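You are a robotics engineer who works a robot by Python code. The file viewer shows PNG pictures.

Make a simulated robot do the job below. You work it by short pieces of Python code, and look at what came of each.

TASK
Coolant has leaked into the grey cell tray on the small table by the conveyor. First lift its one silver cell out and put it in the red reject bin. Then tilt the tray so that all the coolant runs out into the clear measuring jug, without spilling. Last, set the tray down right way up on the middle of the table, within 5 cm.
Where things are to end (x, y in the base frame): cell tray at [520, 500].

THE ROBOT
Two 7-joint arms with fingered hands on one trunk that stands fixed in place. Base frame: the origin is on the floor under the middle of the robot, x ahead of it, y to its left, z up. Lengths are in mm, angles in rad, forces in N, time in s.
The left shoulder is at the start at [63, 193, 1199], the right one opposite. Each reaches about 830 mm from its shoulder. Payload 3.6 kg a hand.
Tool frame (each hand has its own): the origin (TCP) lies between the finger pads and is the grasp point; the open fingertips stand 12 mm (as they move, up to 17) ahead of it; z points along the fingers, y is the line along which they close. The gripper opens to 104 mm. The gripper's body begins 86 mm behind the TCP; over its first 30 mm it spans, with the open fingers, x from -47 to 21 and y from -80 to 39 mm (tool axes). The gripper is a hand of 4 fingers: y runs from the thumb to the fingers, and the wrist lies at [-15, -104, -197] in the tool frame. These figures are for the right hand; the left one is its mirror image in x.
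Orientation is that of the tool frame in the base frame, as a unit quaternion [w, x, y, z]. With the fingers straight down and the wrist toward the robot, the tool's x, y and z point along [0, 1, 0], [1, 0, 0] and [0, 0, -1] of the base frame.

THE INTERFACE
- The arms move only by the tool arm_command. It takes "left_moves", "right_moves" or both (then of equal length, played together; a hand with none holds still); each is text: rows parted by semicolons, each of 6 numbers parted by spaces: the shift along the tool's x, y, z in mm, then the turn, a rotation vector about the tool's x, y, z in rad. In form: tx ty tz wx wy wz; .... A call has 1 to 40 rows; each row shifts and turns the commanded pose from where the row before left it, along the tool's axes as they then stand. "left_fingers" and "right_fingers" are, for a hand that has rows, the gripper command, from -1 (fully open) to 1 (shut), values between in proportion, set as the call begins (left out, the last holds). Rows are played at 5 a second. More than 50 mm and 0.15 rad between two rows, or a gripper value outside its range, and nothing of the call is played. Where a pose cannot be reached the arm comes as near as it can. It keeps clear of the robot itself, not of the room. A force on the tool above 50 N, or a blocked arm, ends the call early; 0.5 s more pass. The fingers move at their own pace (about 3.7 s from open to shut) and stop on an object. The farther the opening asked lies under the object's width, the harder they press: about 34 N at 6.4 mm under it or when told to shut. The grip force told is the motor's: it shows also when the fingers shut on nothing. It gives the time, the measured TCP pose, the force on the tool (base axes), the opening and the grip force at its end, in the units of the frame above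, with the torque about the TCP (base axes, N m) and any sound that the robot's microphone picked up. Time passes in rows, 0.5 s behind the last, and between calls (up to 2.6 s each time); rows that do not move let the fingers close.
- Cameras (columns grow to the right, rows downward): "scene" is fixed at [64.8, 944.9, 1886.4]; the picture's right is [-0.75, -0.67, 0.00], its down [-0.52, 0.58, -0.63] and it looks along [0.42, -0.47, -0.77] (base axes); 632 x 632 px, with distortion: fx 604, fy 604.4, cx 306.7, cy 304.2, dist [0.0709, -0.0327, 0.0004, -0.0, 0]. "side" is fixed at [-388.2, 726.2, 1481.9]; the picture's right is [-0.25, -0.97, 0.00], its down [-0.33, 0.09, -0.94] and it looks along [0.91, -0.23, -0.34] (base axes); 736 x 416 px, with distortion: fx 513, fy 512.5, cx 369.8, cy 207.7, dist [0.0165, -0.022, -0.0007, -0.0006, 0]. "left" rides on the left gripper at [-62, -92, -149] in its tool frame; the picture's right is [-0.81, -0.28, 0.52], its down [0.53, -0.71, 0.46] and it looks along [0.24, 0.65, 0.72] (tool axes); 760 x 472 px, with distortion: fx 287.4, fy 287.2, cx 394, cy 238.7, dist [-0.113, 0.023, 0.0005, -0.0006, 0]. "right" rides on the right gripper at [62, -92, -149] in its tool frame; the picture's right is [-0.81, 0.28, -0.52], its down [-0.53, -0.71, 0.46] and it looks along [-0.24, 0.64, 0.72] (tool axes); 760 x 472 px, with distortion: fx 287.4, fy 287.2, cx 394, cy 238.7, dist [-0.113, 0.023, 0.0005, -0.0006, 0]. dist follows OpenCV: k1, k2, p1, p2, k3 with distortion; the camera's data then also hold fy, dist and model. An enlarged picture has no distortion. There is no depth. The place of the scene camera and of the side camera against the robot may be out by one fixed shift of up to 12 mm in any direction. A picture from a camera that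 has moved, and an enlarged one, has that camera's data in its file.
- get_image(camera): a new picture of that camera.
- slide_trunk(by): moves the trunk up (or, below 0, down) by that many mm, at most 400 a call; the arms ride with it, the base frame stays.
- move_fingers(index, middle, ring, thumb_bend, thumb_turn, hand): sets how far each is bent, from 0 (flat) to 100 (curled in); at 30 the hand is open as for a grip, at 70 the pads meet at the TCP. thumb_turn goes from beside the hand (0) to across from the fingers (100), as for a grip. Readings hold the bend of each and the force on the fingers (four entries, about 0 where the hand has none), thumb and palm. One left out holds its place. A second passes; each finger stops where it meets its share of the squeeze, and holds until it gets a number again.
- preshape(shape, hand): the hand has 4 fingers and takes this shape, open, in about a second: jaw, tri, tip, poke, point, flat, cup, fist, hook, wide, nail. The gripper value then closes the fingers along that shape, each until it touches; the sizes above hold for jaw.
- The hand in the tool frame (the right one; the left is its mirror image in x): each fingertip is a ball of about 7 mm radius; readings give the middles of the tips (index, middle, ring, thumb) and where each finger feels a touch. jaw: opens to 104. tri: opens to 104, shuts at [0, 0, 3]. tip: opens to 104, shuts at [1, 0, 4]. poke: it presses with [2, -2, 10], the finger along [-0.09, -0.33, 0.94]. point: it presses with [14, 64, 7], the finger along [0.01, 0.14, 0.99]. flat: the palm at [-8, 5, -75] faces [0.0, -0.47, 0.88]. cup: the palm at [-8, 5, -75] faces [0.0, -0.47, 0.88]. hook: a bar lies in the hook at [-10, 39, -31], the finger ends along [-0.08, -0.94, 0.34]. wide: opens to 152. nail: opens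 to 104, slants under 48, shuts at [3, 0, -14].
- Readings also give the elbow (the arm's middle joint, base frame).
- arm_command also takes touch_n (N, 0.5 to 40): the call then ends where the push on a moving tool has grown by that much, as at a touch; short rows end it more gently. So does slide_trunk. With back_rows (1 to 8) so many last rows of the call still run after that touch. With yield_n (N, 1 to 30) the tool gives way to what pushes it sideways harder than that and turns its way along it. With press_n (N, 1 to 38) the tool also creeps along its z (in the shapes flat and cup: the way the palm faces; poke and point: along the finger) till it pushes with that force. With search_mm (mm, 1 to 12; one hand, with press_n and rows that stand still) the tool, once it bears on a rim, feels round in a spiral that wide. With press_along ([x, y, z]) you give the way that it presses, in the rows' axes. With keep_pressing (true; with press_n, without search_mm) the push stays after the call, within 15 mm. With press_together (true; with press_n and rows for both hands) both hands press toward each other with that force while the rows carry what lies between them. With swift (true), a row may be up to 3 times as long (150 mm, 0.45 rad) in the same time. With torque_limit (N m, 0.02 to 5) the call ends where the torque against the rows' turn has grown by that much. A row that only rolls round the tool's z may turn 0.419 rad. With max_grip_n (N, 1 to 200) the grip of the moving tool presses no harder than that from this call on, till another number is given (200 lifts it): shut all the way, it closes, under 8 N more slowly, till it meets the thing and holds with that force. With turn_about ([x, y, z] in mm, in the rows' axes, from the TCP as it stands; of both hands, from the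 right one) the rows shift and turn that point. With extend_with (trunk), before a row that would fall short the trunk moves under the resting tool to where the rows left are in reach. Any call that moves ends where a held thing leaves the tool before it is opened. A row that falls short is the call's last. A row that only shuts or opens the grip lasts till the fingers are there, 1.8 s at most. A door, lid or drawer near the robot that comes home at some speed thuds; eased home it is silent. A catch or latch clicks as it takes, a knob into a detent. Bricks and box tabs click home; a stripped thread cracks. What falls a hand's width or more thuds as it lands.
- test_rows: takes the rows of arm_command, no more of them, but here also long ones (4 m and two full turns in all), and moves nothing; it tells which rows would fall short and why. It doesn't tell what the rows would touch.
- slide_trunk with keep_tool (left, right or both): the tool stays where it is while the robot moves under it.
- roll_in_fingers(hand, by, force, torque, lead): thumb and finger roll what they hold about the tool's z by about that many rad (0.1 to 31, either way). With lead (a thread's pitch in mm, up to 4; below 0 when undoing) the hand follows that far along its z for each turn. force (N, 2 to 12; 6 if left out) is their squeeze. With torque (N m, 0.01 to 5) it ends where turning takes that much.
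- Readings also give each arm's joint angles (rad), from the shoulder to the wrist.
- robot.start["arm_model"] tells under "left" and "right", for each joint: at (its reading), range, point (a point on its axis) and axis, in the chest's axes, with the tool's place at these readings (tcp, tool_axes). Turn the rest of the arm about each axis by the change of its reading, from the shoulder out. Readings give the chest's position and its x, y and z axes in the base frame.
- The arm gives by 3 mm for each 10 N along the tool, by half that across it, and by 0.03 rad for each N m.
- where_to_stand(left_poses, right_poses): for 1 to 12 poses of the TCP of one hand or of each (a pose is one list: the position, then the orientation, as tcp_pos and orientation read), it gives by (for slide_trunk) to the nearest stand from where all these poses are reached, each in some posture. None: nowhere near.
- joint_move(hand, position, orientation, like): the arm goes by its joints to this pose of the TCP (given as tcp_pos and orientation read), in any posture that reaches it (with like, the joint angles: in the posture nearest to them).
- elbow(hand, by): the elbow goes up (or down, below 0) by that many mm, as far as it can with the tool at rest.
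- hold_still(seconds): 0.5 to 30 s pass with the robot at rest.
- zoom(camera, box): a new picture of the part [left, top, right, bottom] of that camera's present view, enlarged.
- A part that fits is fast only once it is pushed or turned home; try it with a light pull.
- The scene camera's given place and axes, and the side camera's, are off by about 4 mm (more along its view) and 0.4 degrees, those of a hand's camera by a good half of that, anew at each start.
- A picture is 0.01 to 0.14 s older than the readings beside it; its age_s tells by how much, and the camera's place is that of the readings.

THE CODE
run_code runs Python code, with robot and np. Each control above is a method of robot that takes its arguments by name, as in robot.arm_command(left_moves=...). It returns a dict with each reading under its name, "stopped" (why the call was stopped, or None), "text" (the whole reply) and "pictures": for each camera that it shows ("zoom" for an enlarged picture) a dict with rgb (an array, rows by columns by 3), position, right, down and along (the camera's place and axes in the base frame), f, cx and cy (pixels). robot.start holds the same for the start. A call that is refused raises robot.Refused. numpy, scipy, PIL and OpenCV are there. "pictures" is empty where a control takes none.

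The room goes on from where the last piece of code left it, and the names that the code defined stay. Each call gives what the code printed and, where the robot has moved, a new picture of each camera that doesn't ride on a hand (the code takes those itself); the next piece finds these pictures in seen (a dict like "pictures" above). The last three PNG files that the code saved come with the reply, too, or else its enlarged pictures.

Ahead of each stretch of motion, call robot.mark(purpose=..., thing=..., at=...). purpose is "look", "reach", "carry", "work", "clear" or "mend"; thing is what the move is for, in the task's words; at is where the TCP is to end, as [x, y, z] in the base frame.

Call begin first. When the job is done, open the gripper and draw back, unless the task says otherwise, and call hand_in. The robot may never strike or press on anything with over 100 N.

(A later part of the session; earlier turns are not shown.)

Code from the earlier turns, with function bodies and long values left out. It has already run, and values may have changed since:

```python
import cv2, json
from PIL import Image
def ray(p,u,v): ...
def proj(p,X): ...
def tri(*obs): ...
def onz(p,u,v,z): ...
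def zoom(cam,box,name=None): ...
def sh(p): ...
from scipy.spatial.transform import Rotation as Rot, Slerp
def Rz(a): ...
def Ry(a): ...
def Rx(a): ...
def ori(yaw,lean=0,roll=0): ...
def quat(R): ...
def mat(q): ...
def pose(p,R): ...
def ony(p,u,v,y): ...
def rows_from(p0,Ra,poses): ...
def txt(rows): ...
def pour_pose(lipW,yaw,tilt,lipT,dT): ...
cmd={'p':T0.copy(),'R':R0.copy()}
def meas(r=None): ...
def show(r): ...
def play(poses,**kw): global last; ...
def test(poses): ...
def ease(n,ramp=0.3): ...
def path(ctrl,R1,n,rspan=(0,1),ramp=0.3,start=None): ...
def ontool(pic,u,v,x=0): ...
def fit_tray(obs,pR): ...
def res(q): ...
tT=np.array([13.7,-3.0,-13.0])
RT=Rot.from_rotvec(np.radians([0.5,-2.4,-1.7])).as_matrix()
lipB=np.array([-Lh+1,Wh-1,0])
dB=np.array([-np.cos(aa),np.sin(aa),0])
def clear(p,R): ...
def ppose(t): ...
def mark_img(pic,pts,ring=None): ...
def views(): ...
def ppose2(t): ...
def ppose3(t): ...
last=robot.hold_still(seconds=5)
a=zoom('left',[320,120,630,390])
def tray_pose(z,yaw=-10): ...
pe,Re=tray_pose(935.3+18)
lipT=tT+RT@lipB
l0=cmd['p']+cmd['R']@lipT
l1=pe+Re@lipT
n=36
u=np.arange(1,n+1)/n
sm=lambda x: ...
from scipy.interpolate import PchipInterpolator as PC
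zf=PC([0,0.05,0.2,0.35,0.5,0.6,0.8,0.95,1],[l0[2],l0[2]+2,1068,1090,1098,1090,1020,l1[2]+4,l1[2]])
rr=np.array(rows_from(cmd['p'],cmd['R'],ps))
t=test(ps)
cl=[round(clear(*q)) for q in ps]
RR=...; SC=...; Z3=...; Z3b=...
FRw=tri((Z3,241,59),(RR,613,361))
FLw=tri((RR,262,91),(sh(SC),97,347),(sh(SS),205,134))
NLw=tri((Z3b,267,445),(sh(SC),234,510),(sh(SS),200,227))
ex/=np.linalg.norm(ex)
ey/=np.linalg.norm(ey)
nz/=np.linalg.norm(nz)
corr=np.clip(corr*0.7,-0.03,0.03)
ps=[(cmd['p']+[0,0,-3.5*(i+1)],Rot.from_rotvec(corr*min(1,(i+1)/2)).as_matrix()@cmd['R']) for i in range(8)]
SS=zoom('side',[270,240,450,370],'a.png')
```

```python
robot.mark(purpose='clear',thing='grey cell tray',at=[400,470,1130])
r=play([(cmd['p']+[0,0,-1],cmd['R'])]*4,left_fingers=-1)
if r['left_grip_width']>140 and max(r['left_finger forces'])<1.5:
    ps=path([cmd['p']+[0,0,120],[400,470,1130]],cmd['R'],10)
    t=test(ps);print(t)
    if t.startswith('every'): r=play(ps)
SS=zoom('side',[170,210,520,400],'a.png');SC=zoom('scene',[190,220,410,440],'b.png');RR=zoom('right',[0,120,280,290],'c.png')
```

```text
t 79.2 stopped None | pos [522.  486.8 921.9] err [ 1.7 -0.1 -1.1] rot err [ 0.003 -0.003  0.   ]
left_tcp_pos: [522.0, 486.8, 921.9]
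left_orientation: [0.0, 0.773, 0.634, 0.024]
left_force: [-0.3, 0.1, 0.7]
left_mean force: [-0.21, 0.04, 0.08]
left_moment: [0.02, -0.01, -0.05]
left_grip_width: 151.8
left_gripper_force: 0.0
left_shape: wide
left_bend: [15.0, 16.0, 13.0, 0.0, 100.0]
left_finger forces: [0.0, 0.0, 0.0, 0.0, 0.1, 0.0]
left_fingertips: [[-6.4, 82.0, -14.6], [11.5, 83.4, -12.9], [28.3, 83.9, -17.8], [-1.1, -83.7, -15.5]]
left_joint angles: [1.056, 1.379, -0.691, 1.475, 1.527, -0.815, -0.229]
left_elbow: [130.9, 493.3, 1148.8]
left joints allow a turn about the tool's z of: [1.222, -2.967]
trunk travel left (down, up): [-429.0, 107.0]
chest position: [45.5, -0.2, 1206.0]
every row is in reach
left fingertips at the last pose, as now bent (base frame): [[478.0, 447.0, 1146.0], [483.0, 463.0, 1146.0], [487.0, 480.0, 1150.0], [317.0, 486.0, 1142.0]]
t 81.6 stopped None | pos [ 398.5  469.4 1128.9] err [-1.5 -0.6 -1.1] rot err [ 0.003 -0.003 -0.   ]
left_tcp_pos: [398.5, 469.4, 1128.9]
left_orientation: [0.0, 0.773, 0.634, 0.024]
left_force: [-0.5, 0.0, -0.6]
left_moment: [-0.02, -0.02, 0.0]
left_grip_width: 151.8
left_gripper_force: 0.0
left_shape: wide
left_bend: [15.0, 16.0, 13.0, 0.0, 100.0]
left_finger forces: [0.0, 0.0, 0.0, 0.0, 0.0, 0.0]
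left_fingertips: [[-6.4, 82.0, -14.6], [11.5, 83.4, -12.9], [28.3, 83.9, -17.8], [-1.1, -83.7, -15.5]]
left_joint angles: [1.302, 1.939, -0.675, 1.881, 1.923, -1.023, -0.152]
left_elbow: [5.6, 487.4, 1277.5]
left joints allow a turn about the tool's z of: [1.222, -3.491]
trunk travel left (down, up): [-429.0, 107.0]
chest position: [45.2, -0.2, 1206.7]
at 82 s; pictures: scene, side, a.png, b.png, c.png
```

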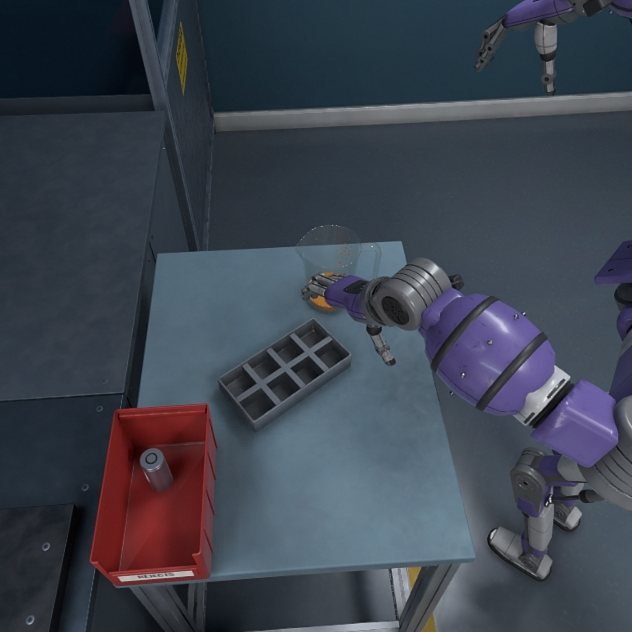

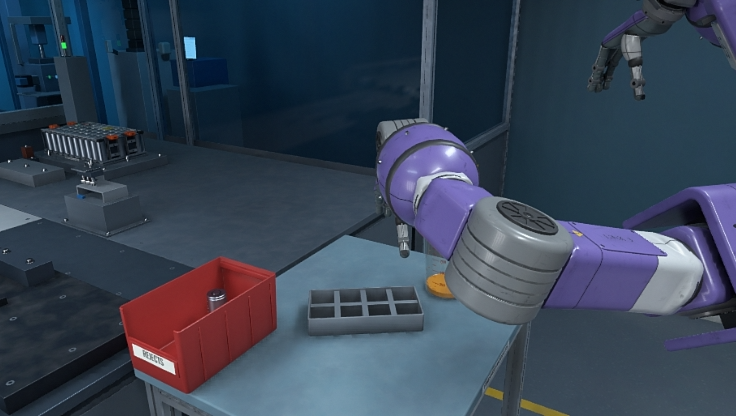

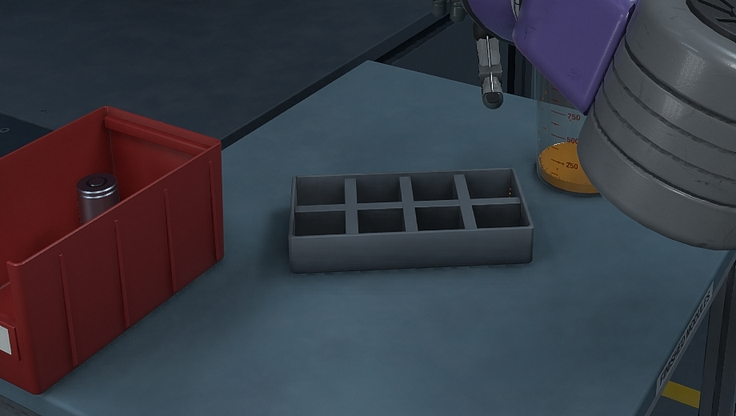

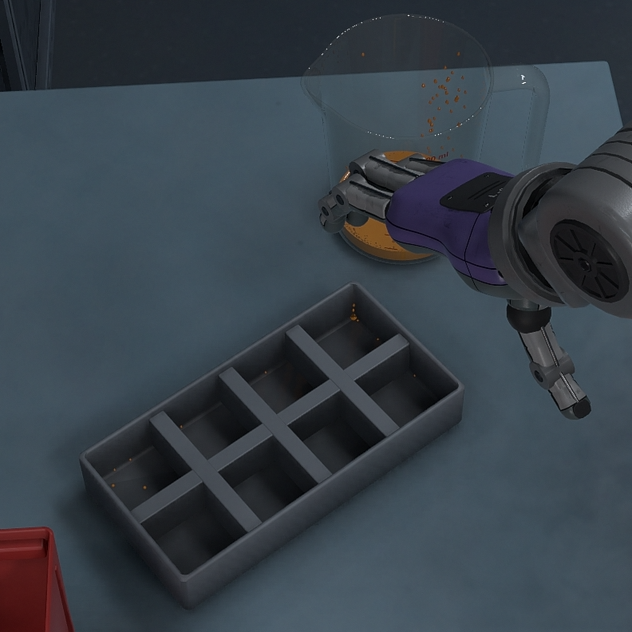

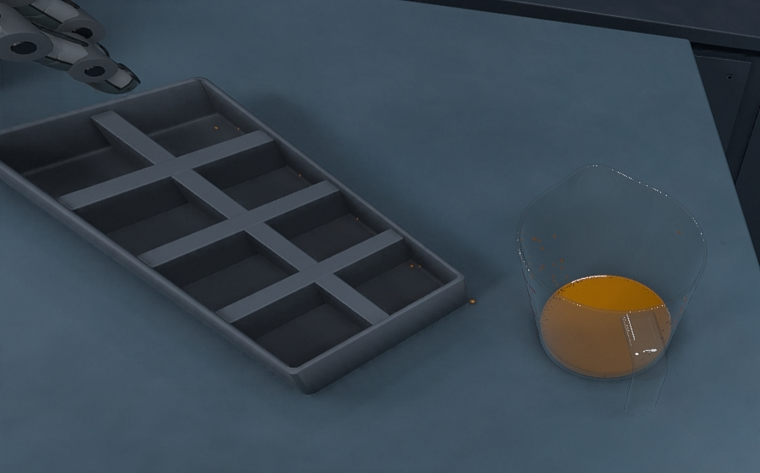

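```python
C=np.array([onz(sh(SC),*uv,935.3) for uv in [(80,457),(183,583),(464,386),(355,281)]]);print(C,C.mean(0))
print(onz(RR,245,219,934), 'drop',onz(RR,472,301,898),'spout',onz(RR,597,164,1039))
```

```text
[[592.9 601.8 935.3]
 [480.  621.6 935.3]
 [444.1 395.1 935.3]
 [556.  376.9 935.3]] [518.25 498.85 935.3 ]
[519.5 497.7 934. ] drop [557.6 373.9 898. ] spout [ 644.3  334.8 1039. ]
at 82 s; pictures: none, as the robot has not moved
```

Request:
hand_in()

```text
Handed in.
```

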